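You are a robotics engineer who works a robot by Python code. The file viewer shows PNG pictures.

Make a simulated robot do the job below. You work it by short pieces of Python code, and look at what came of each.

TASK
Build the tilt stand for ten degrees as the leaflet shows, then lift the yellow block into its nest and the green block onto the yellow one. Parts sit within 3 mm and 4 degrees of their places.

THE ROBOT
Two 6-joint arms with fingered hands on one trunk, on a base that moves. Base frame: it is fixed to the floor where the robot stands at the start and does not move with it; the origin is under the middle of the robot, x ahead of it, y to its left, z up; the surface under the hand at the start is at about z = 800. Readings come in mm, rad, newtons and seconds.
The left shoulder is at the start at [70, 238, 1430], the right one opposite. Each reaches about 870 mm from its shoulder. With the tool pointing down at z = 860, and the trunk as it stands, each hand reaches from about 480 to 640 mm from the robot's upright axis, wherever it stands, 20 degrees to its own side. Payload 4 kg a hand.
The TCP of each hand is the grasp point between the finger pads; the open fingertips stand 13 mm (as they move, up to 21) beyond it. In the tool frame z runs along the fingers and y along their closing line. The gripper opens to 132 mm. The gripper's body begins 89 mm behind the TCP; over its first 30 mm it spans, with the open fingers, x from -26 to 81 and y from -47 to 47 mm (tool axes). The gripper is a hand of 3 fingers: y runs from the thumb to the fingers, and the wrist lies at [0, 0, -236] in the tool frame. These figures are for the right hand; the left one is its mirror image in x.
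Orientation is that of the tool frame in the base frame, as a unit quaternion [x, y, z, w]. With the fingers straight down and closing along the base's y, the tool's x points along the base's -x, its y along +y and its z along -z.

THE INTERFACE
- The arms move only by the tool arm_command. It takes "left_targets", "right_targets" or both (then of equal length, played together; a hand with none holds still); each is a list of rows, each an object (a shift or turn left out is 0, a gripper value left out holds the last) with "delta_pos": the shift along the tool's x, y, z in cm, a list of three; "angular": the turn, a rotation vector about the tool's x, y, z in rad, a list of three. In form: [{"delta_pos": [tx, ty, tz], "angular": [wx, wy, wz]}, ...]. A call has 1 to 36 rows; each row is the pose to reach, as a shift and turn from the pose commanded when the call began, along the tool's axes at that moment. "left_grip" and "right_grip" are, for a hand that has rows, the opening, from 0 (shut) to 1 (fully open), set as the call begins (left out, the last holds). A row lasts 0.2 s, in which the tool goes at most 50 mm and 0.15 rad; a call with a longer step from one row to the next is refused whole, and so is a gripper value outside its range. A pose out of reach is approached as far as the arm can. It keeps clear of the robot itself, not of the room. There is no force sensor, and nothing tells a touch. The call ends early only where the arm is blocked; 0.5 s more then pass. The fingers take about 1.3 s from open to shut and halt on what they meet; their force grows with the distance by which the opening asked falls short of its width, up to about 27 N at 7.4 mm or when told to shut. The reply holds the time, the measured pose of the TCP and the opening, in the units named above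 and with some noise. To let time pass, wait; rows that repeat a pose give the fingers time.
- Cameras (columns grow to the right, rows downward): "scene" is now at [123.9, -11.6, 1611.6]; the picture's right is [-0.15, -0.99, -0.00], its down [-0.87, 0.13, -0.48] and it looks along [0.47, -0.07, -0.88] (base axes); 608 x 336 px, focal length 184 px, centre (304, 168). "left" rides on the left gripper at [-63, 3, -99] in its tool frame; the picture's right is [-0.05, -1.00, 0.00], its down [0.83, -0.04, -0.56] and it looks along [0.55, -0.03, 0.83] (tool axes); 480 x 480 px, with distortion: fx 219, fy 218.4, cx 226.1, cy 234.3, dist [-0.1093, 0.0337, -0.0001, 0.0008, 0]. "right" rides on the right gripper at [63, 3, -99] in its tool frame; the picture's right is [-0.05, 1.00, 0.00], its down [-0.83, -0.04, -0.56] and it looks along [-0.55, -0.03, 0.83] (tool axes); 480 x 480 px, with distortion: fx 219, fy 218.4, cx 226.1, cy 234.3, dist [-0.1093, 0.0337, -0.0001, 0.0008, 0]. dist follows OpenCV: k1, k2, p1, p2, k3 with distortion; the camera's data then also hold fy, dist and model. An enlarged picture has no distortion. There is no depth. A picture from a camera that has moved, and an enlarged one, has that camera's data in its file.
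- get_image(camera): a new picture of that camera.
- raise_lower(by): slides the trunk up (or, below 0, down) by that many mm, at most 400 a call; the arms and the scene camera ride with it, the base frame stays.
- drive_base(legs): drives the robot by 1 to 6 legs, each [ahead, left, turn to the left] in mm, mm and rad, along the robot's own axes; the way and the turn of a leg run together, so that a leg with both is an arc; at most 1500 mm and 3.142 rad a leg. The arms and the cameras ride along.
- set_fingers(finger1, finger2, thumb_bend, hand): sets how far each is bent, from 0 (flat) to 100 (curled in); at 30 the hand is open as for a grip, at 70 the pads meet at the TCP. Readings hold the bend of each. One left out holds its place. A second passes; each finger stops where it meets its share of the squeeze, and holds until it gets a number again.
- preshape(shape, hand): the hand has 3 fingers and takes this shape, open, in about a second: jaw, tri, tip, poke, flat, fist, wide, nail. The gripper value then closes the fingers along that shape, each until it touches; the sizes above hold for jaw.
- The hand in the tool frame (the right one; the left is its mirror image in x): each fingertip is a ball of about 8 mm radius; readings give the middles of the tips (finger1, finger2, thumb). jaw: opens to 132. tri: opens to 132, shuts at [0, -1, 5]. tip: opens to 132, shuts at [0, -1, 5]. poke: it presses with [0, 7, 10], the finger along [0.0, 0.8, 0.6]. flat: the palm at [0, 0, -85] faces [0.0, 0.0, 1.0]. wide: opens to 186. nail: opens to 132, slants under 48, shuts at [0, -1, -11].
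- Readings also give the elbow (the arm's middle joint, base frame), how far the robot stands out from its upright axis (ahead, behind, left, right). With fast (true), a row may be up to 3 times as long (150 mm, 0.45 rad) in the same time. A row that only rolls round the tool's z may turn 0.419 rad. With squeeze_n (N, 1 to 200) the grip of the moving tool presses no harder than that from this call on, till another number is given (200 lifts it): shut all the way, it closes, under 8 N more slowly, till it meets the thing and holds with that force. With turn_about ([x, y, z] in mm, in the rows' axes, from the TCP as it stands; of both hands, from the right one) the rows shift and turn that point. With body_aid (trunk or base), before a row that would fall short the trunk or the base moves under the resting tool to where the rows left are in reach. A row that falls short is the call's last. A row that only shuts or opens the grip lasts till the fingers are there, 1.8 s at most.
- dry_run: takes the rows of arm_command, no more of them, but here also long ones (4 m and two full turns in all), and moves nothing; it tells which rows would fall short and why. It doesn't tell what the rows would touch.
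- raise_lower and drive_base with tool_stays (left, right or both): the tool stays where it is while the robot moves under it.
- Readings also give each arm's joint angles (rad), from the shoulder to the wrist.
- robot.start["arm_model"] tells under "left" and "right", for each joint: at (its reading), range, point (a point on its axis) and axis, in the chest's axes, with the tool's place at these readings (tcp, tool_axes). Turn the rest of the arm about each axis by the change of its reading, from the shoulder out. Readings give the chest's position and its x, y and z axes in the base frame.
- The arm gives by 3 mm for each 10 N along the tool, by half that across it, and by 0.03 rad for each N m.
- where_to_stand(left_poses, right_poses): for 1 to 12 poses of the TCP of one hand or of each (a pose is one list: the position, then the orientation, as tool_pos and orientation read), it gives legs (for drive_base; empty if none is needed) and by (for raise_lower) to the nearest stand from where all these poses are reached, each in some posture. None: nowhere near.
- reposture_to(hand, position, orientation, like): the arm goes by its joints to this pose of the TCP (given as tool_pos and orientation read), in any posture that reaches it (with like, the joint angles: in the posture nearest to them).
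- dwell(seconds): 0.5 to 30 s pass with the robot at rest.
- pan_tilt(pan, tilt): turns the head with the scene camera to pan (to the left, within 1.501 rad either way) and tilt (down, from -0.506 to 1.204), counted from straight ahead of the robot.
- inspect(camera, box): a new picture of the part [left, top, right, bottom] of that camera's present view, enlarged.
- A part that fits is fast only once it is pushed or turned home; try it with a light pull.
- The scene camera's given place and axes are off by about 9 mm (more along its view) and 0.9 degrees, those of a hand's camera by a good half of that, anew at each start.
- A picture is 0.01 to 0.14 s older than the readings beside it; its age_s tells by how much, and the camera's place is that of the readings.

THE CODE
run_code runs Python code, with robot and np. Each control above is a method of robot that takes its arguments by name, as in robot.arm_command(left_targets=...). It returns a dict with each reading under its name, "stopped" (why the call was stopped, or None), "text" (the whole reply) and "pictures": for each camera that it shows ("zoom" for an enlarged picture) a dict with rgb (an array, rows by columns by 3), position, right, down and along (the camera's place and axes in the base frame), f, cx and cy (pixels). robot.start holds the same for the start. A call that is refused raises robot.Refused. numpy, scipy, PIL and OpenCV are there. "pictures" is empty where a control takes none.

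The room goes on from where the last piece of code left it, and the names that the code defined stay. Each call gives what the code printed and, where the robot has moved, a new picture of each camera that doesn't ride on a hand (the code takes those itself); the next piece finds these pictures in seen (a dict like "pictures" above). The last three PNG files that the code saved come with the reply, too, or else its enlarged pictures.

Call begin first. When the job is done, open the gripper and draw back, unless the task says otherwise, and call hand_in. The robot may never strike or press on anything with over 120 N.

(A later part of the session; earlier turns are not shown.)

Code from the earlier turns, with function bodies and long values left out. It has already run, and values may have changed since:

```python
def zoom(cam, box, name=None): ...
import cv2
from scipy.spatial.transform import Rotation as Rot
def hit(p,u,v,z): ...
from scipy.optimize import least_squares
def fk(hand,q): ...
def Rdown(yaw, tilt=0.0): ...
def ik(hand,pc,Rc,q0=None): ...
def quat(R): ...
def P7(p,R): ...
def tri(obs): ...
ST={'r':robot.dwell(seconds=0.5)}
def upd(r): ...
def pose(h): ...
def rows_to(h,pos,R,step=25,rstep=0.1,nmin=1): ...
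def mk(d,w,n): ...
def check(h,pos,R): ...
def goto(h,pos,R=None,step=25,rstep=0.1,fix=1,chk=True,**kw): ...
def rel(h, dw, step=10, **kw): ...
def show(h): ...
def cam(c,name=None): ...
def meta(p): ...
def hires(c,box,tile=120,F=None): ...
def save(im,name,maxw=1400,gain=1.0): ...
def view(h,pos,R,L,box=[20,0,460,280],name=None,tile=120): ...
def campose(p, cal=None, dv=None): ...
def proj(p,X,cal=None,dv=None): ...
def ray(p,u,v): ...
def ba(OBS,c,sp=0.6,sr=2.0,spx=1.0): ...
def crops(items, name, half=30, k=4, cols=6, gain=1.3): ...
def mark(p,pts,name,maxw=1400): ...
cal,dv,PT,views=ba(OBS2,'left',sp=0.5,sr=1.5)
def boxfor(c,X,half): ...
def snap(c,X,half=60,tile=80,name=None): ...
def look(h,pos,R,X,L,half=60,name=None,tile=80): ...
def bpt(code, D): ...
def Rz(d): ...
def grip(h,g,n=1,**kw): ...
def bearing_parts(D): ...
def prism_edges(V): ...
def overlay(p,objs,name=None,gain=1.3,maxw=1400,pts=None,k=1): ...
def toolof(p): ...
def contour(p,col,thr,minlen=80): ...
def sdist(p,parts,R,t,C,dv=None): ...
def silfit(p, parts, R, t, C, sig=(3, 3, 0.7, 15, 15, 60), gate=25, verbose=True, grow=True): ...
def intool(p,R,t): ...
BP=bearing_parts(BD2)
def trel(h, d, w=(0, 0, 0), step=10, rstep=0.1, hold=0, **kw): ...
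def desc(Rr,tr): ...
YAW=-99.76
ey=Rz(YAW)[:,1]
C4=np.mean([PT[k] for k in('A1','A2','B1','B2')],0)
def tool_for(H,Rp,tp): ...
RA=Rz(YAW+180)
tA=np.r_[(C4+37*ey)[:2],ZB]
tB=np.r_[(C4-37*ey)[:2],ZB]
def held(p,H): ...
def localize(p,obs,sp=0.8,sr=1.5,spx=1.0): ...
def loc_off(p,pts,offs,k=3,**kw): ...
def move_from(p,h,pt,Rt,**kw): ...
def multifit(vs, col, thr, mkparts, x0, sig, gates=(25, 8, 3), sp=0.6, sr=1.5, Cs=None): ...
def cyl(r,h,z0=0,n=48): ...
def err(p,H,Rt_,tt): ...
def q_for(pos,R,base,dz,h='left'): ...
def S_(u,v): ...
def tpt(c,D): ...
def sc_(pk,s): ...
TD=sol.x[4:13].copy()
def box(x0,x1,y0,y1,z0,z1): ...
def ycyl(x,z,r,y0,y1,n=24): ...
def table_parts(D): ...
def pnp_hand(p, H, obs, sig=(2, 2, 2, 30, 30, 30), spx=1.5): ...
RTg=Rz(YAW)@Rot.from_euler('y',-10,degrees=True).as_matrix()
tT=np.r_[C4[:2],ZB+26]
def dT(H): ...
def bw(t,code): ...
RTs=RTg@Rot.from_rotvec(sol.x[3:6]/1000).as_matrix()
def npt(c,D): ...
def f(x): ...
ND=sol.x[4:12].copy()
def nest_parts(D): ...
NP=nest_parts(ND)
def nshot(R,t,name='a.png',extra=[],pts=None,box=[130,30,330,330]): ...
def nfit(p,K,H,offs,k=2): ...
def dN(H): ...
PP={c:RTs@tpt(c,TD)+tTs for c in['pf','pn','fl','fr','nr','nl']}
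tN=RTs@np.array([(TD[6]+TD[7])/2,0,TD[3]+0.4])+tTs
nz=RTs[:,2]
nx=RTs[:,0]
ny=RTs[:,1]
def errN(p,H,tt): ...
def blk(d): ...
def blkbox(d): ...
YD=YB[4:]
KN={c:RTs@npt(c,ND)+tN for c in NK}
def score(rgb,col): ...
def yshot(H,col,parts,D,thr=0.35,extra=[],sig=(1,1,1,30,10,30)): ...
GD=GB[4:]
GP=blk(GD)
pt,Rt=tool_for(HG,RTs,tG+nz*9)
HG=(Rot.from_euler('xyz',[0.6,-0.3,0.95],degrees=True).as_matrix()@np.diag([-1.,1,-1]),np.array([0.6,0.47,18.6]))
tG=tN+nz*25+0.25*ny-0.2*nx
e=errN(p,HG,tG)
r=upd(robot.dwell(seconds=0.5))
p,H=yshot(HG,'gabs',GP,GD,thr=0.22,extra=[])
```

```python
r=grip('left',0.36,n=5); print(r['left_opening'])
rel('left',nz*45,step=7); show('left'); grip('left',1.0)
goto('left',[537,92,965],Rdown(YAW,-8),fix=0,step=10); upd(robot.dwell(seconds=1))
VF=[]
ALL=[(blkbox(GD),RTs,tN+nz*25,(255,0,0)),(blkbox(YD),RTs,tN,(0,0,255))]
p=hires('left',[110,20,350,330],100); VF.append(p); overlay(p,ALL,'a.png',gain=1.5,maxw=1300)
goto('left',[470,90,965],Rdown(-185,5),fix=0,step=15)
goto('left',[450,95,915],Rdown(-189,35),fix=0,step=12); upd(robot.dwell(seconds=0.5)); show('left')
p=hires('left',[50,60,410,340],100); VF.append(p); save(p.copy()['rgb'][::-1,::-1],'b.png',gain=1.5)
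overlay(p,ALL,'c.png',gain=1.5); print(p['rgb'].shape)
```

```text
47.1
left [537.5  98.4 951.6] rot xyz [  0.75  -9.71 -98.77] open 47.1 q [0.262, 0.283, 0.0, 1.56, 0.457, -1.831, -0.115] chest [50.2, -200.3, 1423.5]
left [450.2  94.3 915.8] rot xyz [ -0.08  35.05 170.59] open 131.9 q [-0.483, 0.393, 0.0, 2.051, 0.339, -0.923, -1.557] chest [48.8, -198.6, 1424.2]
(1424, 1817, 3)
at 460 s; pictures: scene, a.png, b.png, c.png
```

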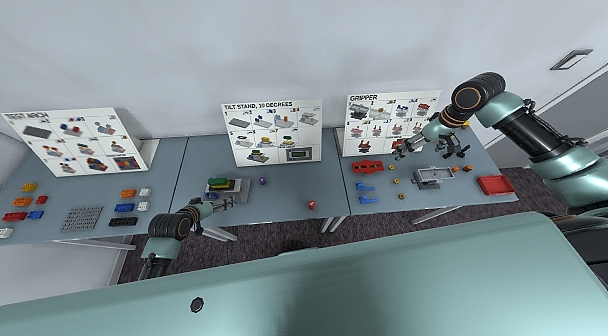

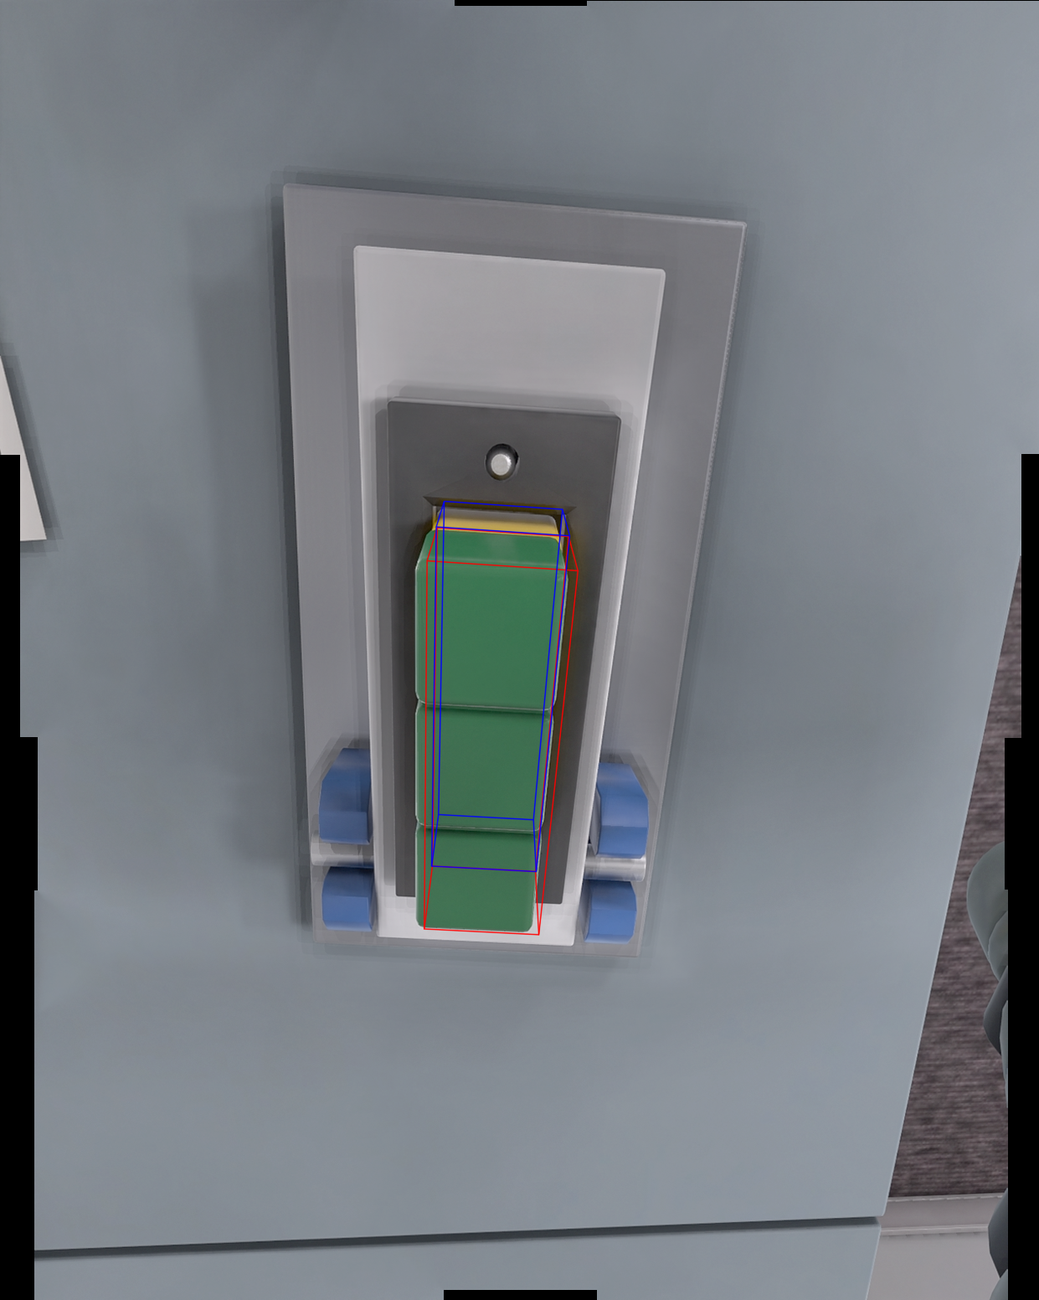

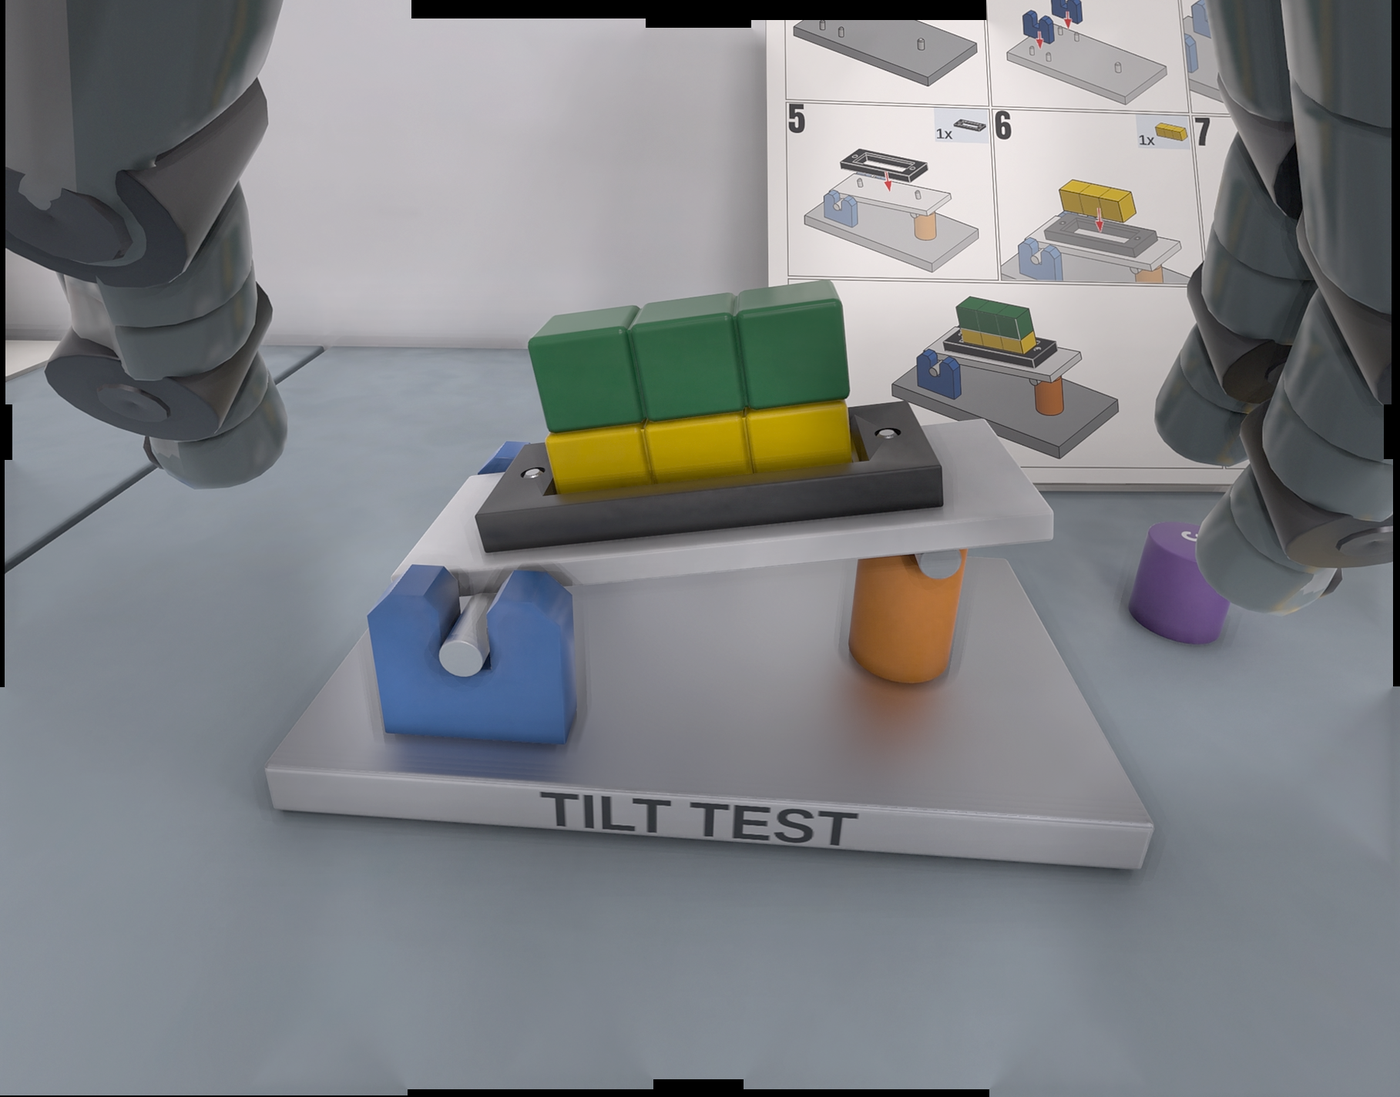

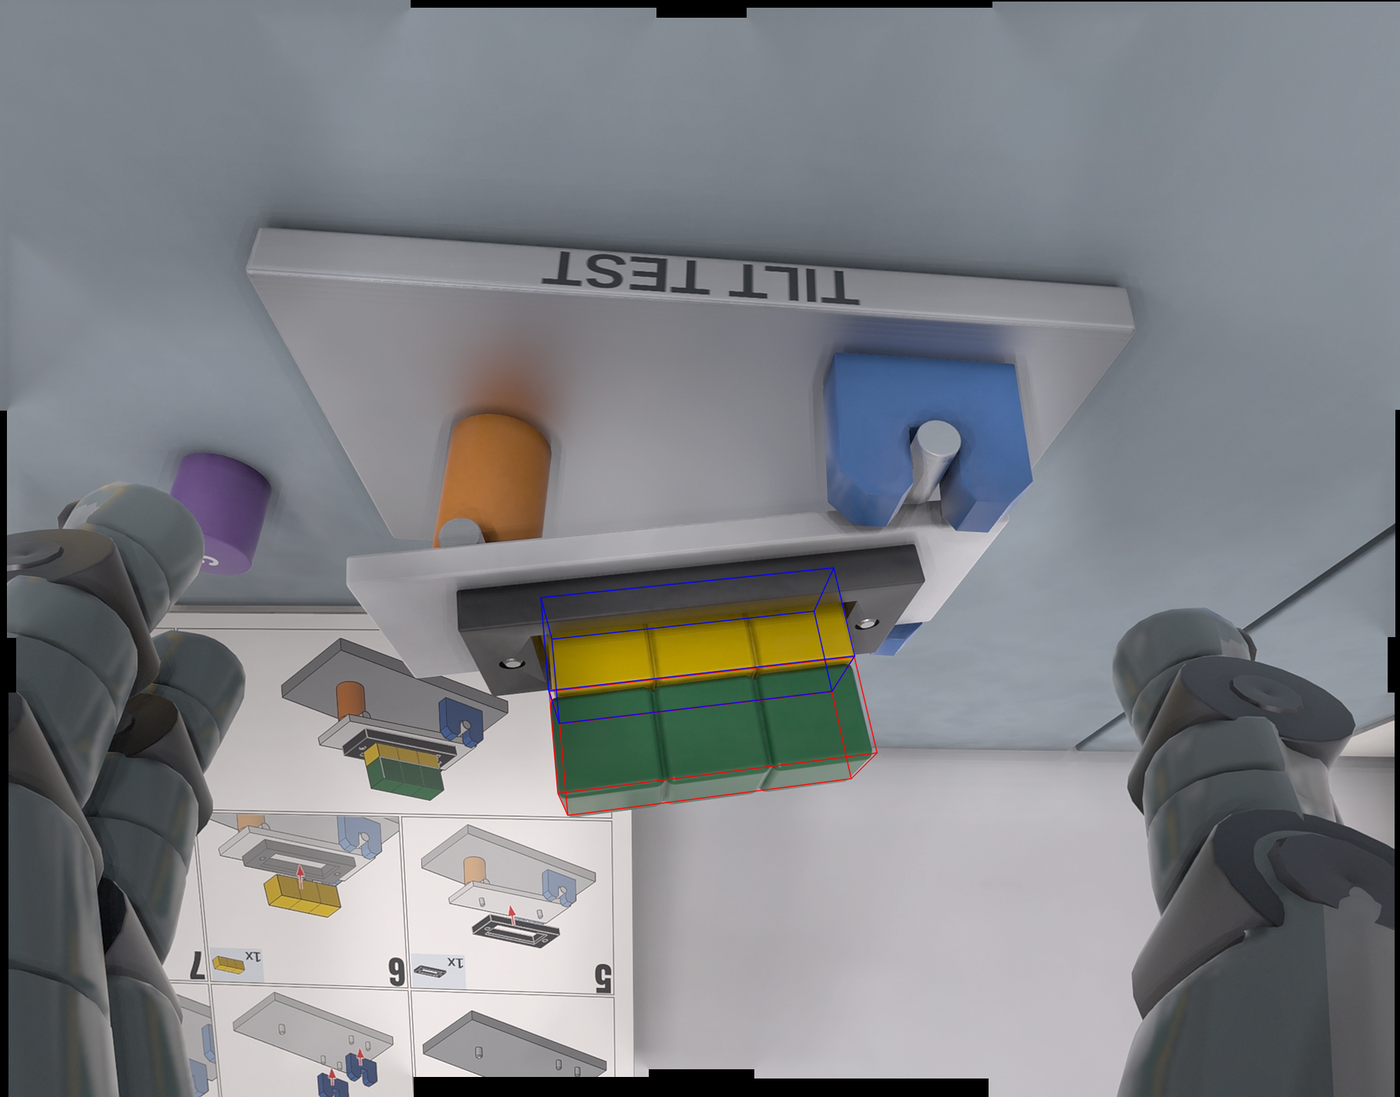

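```python
goto('left',[465,90,975],Rdown(-170,10),fix=0,step=15)
goto('left',[538,60,975],Rdown(YAW,-20),fix=0,step=15); upd(robot.dwell(seconds=1)); show('left')
p=hires('left',[110,60,350,380],100); VF.append(p); overlay(p,[],'a.png',gain=1.5,maxw=1300)
Cc=np.mean([PT[c] for c in('c1','c2','c3','c4')],0); print('base middle off the pin line',(Cc-C4)@ey)
FK={c:PT[c] for c in('c1','c2','c3','c4')}; FK.update({c:PP[c] for c in('fl','fr','nr','nl')}); FK.update({c:KN[c] for c in('t++','t+-','t-+','t--')})
itF=[(VF[i],f'{i}{n}',*proj(VF[i],X)[0]) for i in(0,2) for n,X in FK.items()]
crops(itF,'b.png',half=25,k=4,cols=6)
```

```text
left [536.3  59.4 973.5] rot xyz [  0.06 -20.11 -99.65] open 131.9 q [0.302, 0.279, 0.0, 1.541, 0.641, -1.888, -0.077] chest [49.5, -199.2, 1422.8]
base middle off the pin line -0.0023899388859259046
at 465 s; pictures: scene, a.png, b.png
```

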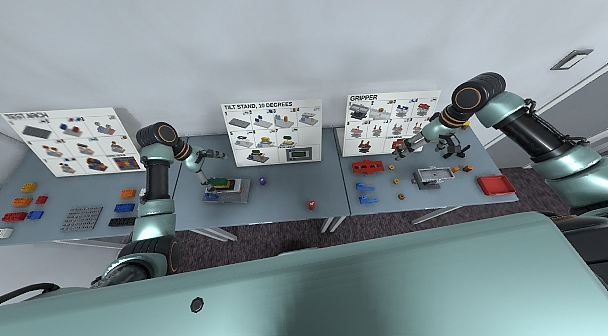

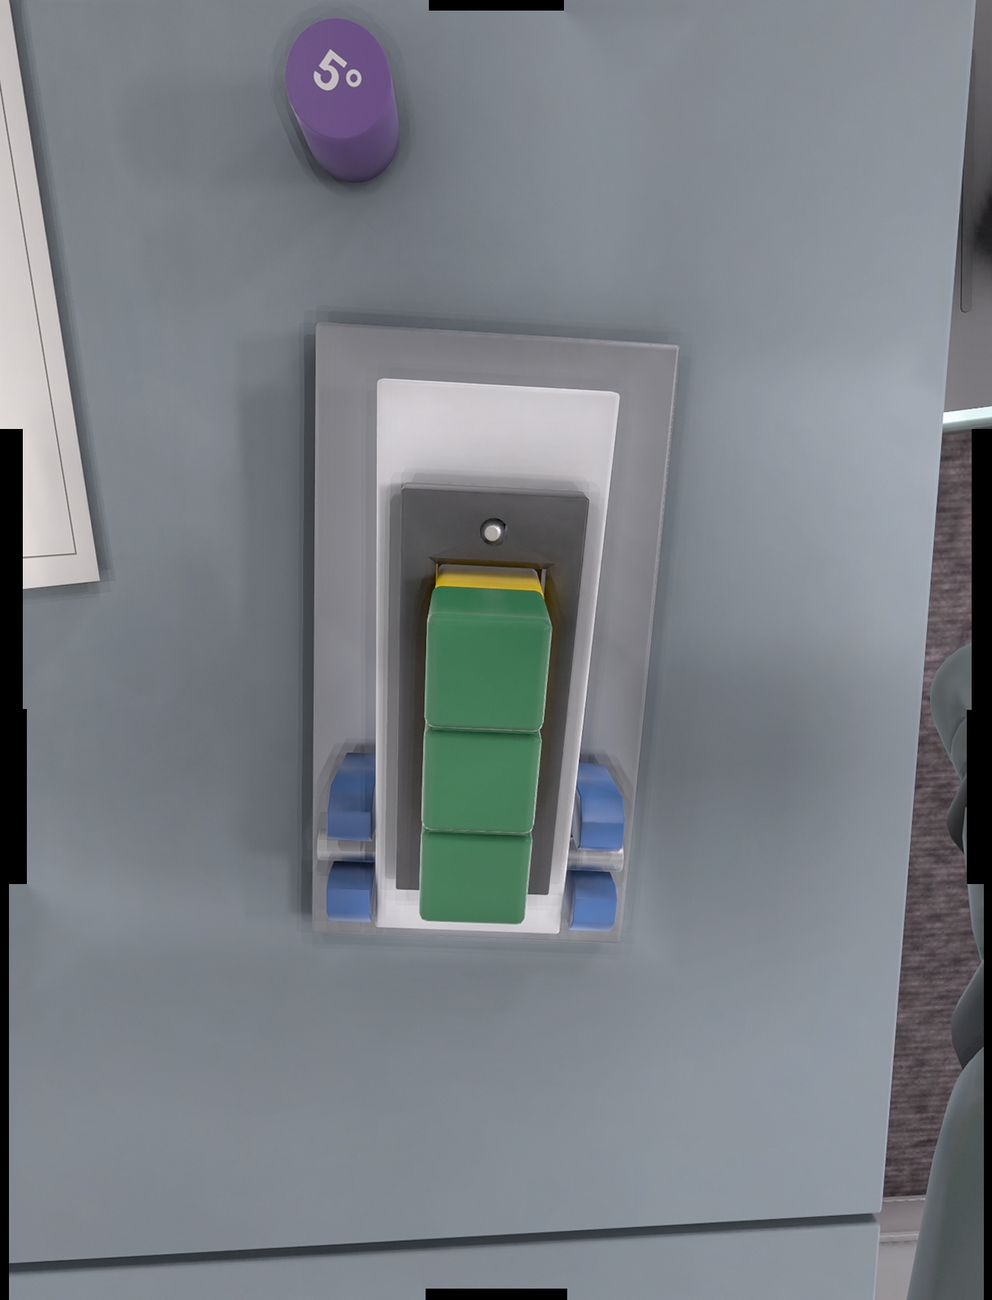

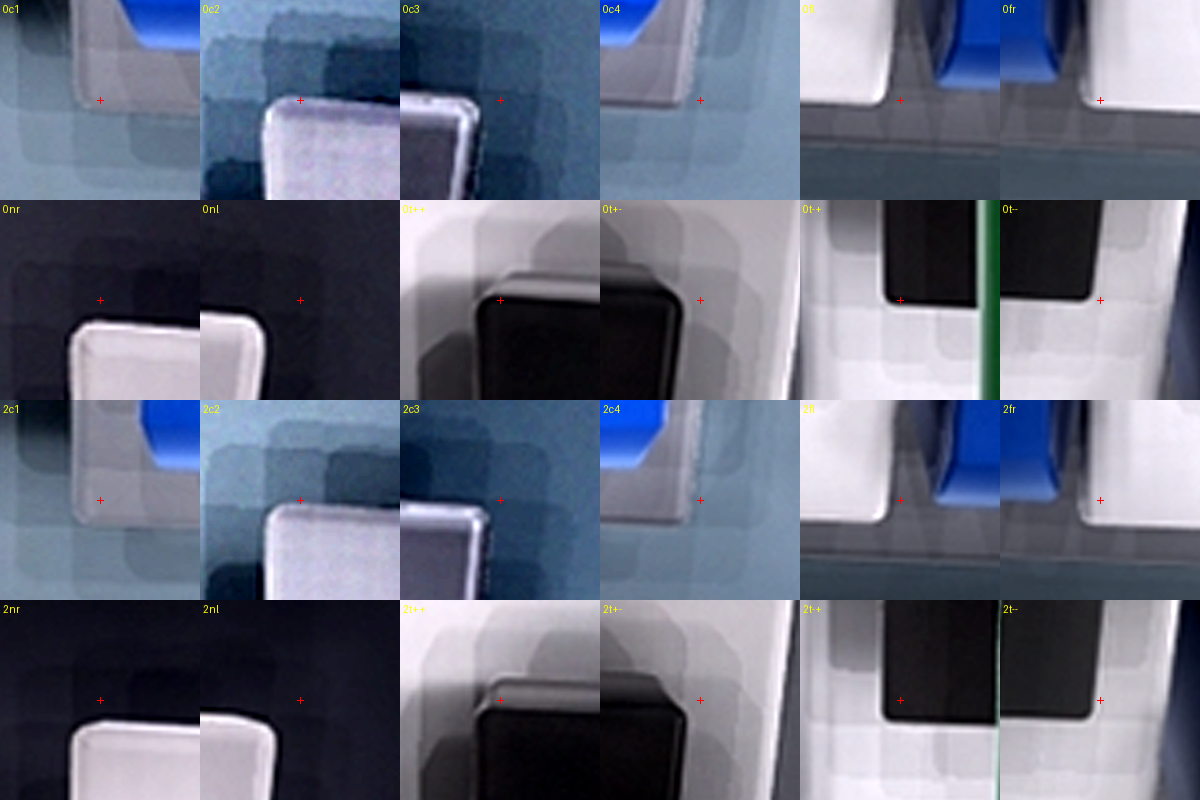

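```python
oF=[(-23,4),(-36,2),(-21,0),(-15,6),(-15,6),(-17,6),(-29,23),(-35,18),(-23,-4),(-17,-10),(-15,4),(-8,1),
(-25,22),(-35,8),(-12,7),(-14,23),(-14,23),(-19,23),(-28,24),(-24,21),(-22,8),(-14,5),(-17,20),(-7,19)]
obsF={(lab[0],lab[1:]):np.array([u+o[0]/4,v+o[1]/4]) for (q,lab,u,v),o in zip(itF,oF)}
tN0=RTg@np.array([(TD[6]+TD[7])/2,0,TD[3]+0.4])+tT
for i in (0,2):
    q=VF[i]; localize(q,[(PT[c],obsF[(str(i),c)]) for c in('c1','c2','c3','c4')],sp=1.5,sr=2,spx=1.5)
    for nm,cs,fn,t0 in [('plate',('fl','fr','nr','nl'),lambda c:tpt(c,TD),tT),('nest',('t++','t+-','t-+','t--'),lambda c:npt(c,ND),tN0)]:
        X=np.array([fn(c) for c in cs]); U=np.array([obsF[(str(i),c)] for c in cs])
        s=least_squares(lambda x:np.r_[(proj(q,(X@Rz(x[3]).T+x[:3])@RTg.T+t0)-U).ravel()/1.5,x[2]/1.0],np.zeros(4)); print(i,nm,'along, across, up, turn',s.x)
    R1,t1=silfit(q,GP,RTg,tN0+RTg[:,2]*25,contour(q,'gabs',0.22),sig=(3,3,0.5,2,2,30),verbose=False)
    print(i,'green',RTg.T@(t1-tN0)-[0,0,25],Rot.from_matrix(RTg.T@R1).as_euler('xyz',degrees=True))
    for nm,tt in(('A',tA),('B',tB)):
        R1,t1=silfit(q,BP,RA,tt,contour(q,'blue',0.5),sig=(1.5,1.5,0.7,3,3,20),gate=10,verbose=False); print(i,'bearing',nm,Rz(YAW).T@(t1-tt))
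```

```text
dv [-1.29 -0.08 -0.68  0.24  0.34 -0.29] res [ 0.58  0.75  1.13 -0.58 -0.88 -0.09 -0.62  0.08]
0 plate along, across, up, turn [-0.35  0.81 -0.39  0.19]
0 nest along, across, up, turn [0.55 0.65 0.37 0.22]
0 green [2.61 1.61 2.46] [0.02 0.03 0.11]
0 bearing A [0.55 0.24 0.34]
0 bearing B [0.76 0.04 0.15]
 dv [-1.4  -0.55 -1.89 -0.11  0.49 -0.22] res [ 0.23  0.29  1.48 -0.39 -1.17 -0.04 -0.26 -0.11]
2 plate along, across, up, turn [-0.35  0.8  -0.43  0.19]
2 nest along, across, up, turn [0.56 0.69 0.25 0.22]
2 green [3.61 1.81 3.12] [-0.    0.12  0.08]
2 bearing A [0.72 0.57 0.68]
2 bearing B [ 0.77 -0.01  0.14]
at 465 s; pictures: none, as the robot has not moved
```

```python
goto('left',[465,90,975],Rdown(-170,10),fix=0,step=15)
goto('left',[450,88,925],Rdown(-189.7,40),fix=0,step=12); upd(robot.dwell(seconds=1)); show('left')
def side():
    q=hires('left',boxfor('left',tN+nz*22,75),75); return q
q1=side(); upd(robot.dwell(seconds=25)); q2=side()
for q in(q1,q2):
    Rg_,tg_=silfit(q,blk([75,25,25]),RTs,tN+nz*25,contour(q,'gabs',0.22),sig=(3,0.5,2,2,5,5),gate=20,verbose=False)
    print('green',RTs.T@(tg_-tN)-[0,0,25],Rot.from_matrix(RTs.T@Rg_).as_euler('xyz',degrees=True))
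save(np.vstack([overlay(q,[],gain=1.5)[200:760,:min(q1['rgb'].shape[1],q2['rgb'].shape[1])][::-1,::-1] for q in(q1,q2)]),'a.png')
overlay(q2,ALL+[(NP[:1],RTs,tN,(0,255,255))],'b.png',gain=1.5)
```

```text
left [450.5  87.8 924. ] rot xyz [  0.27  40.05 170.69] open 131.9 q [-0.538, 0.394, 0.0, 2.075, 0.325, -0.803, -1.546] chest [48.2, -199.1, 1424.2]
green [-0.65  0.61  0.37] [ 0.03 -0.17  0.05]
green [-0.64  0.59  0.36] [ 0.04 -0.17  0.05]
at 497 s; pictures: scene, a.png, b.png
```

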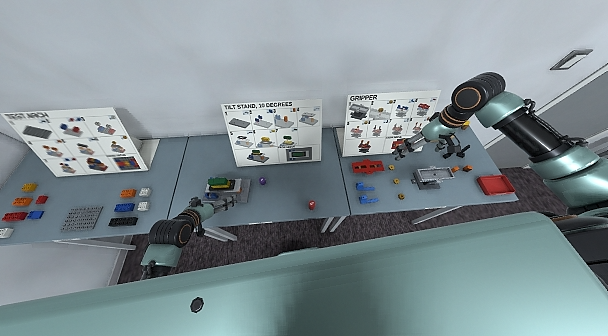

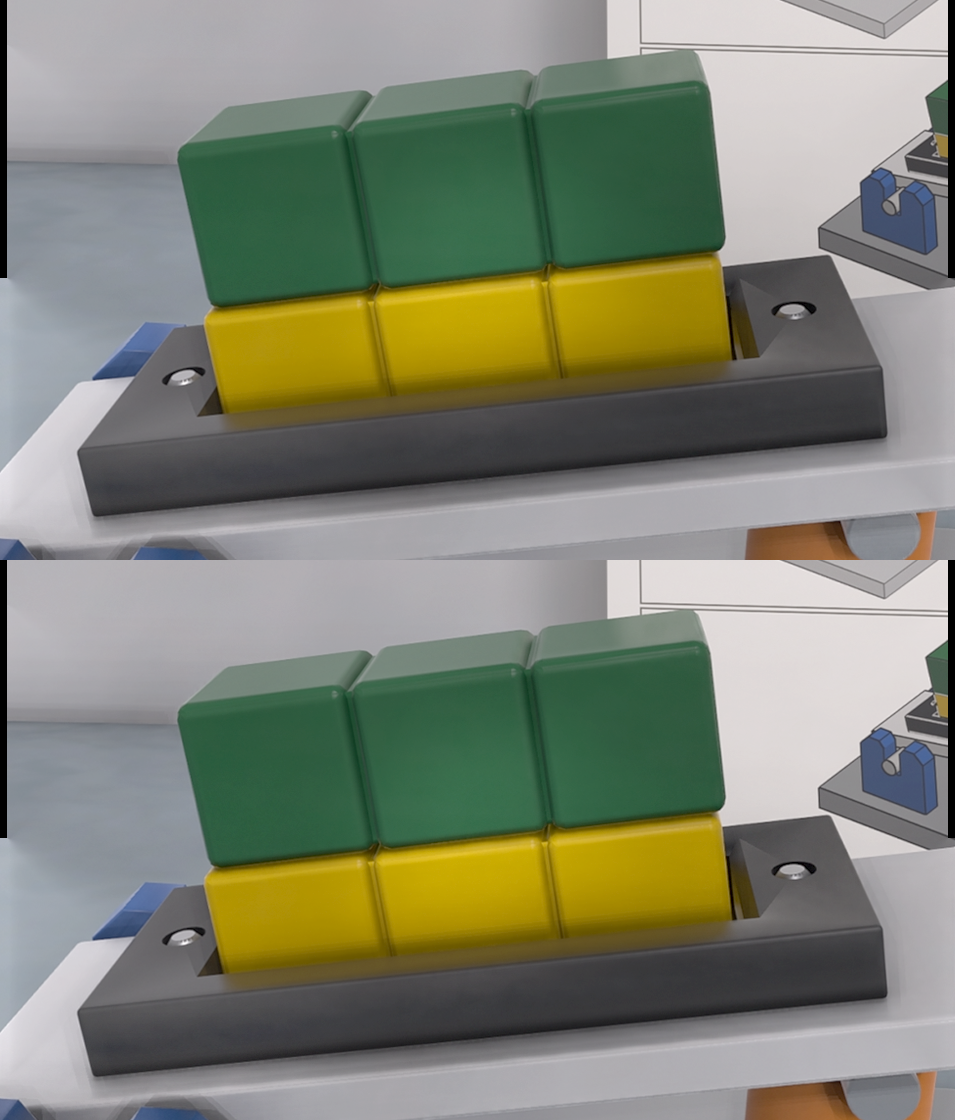

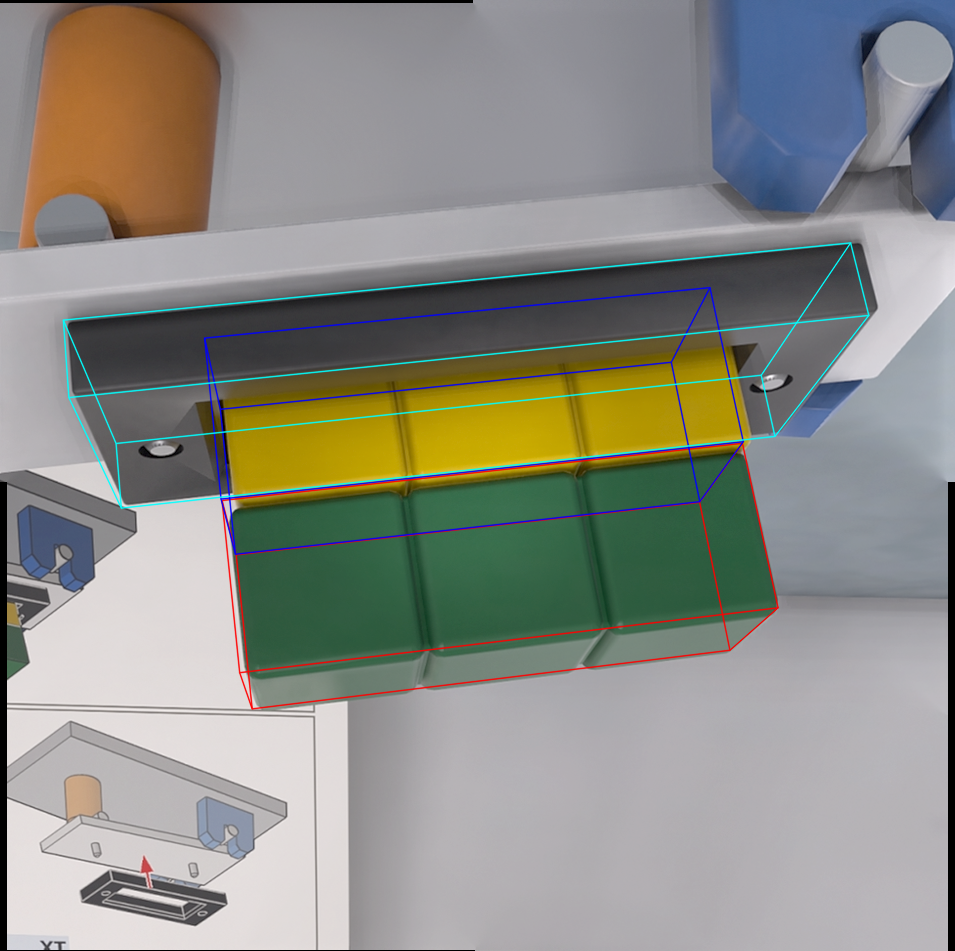

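```python
goto('left',[440,150,990],Rdown(-189.7,25),fix=0,step=15)
goto('left',[470,220,1010],Rdown(-185,12),fix=0,step=15); show('left')
upd(robot.drive_base(legs=[[-60,200,0]])); print(ST['r']['robot x, y, heading'],ST['r']['left_opening'],ST['r']['right_opening'])
z=hires('scene',[20,85,560,240],140); save(z,'a.png',maxw=1800,gain=1.2)
save(snap('scene',tN,45,90),'b.png',gain=1.3)
im0=robot.start['pictures']['scene']['rgb'][85:240,20:560]; im1=cam('scene')['rgb'][85:240,20:560]
save(cv2.resize(np.vstack([im0,im1]),None,fx=2.6,fy=2.6,interpolation=cv2.INTER_CUBIC),'c.png',maxw=1500,gain=1.2)
```

```text
left [ 470.5  219.3 1011.1] rot xyz [  0.18  12.19 175.17] open 131.9 q [-0.176, 0.972, 0.0, 1.981, 0.902, -1.422, -1.325] chest [48.7, -198.6, 1422.6]
[-17.8, -0.4, 0.008] 131.9 131.8
at 503 s; pictures: scene, a.png, b.png, c.png
```

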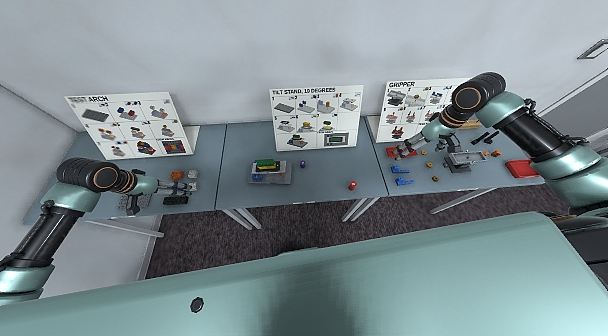

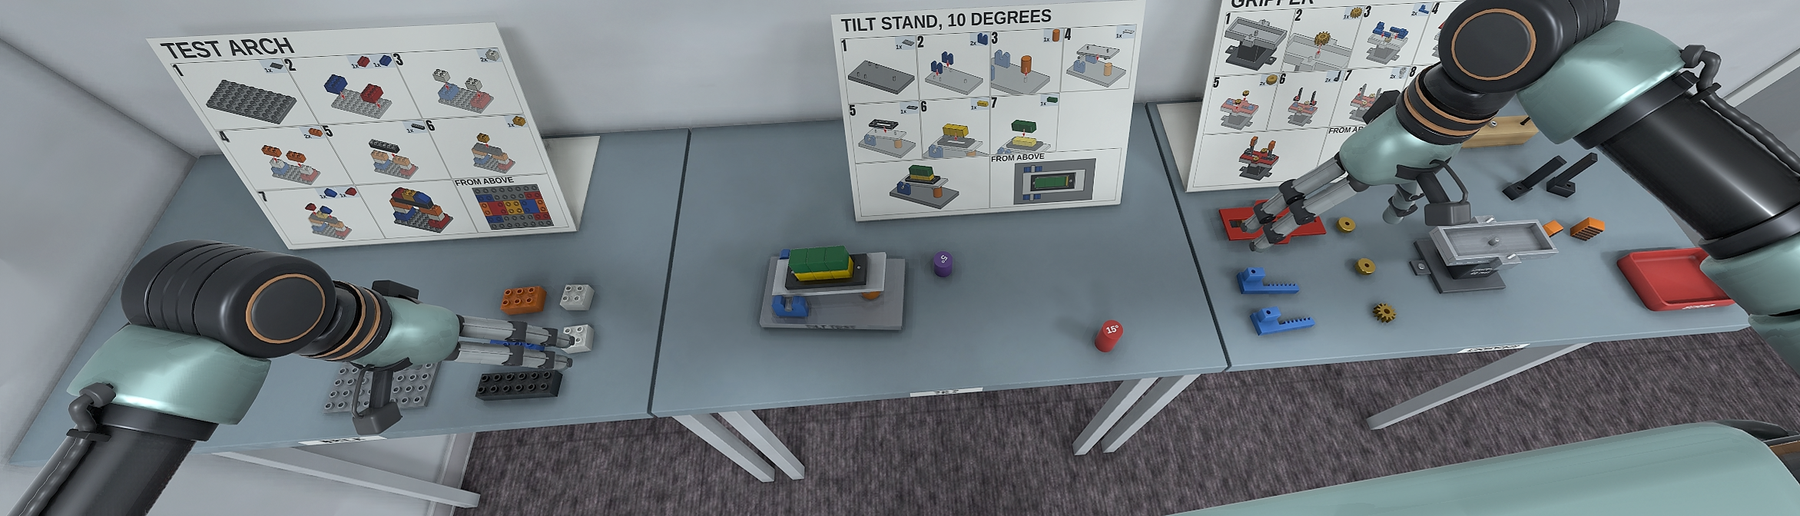

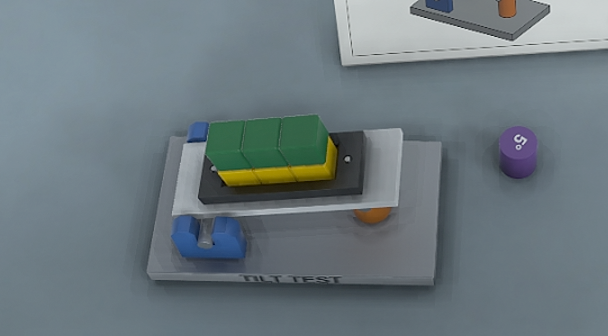

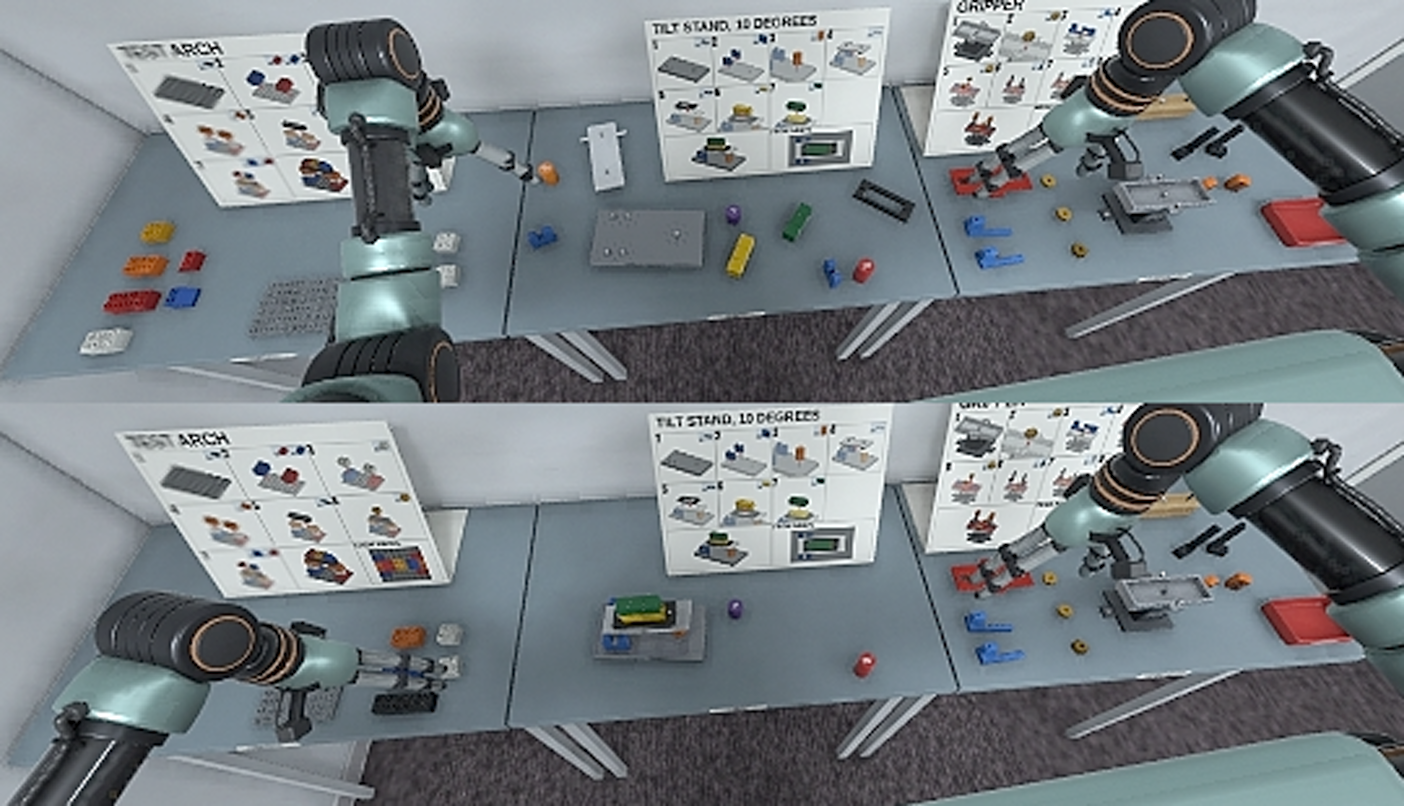

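Request:
hand_in()

```text
Handed in.
```

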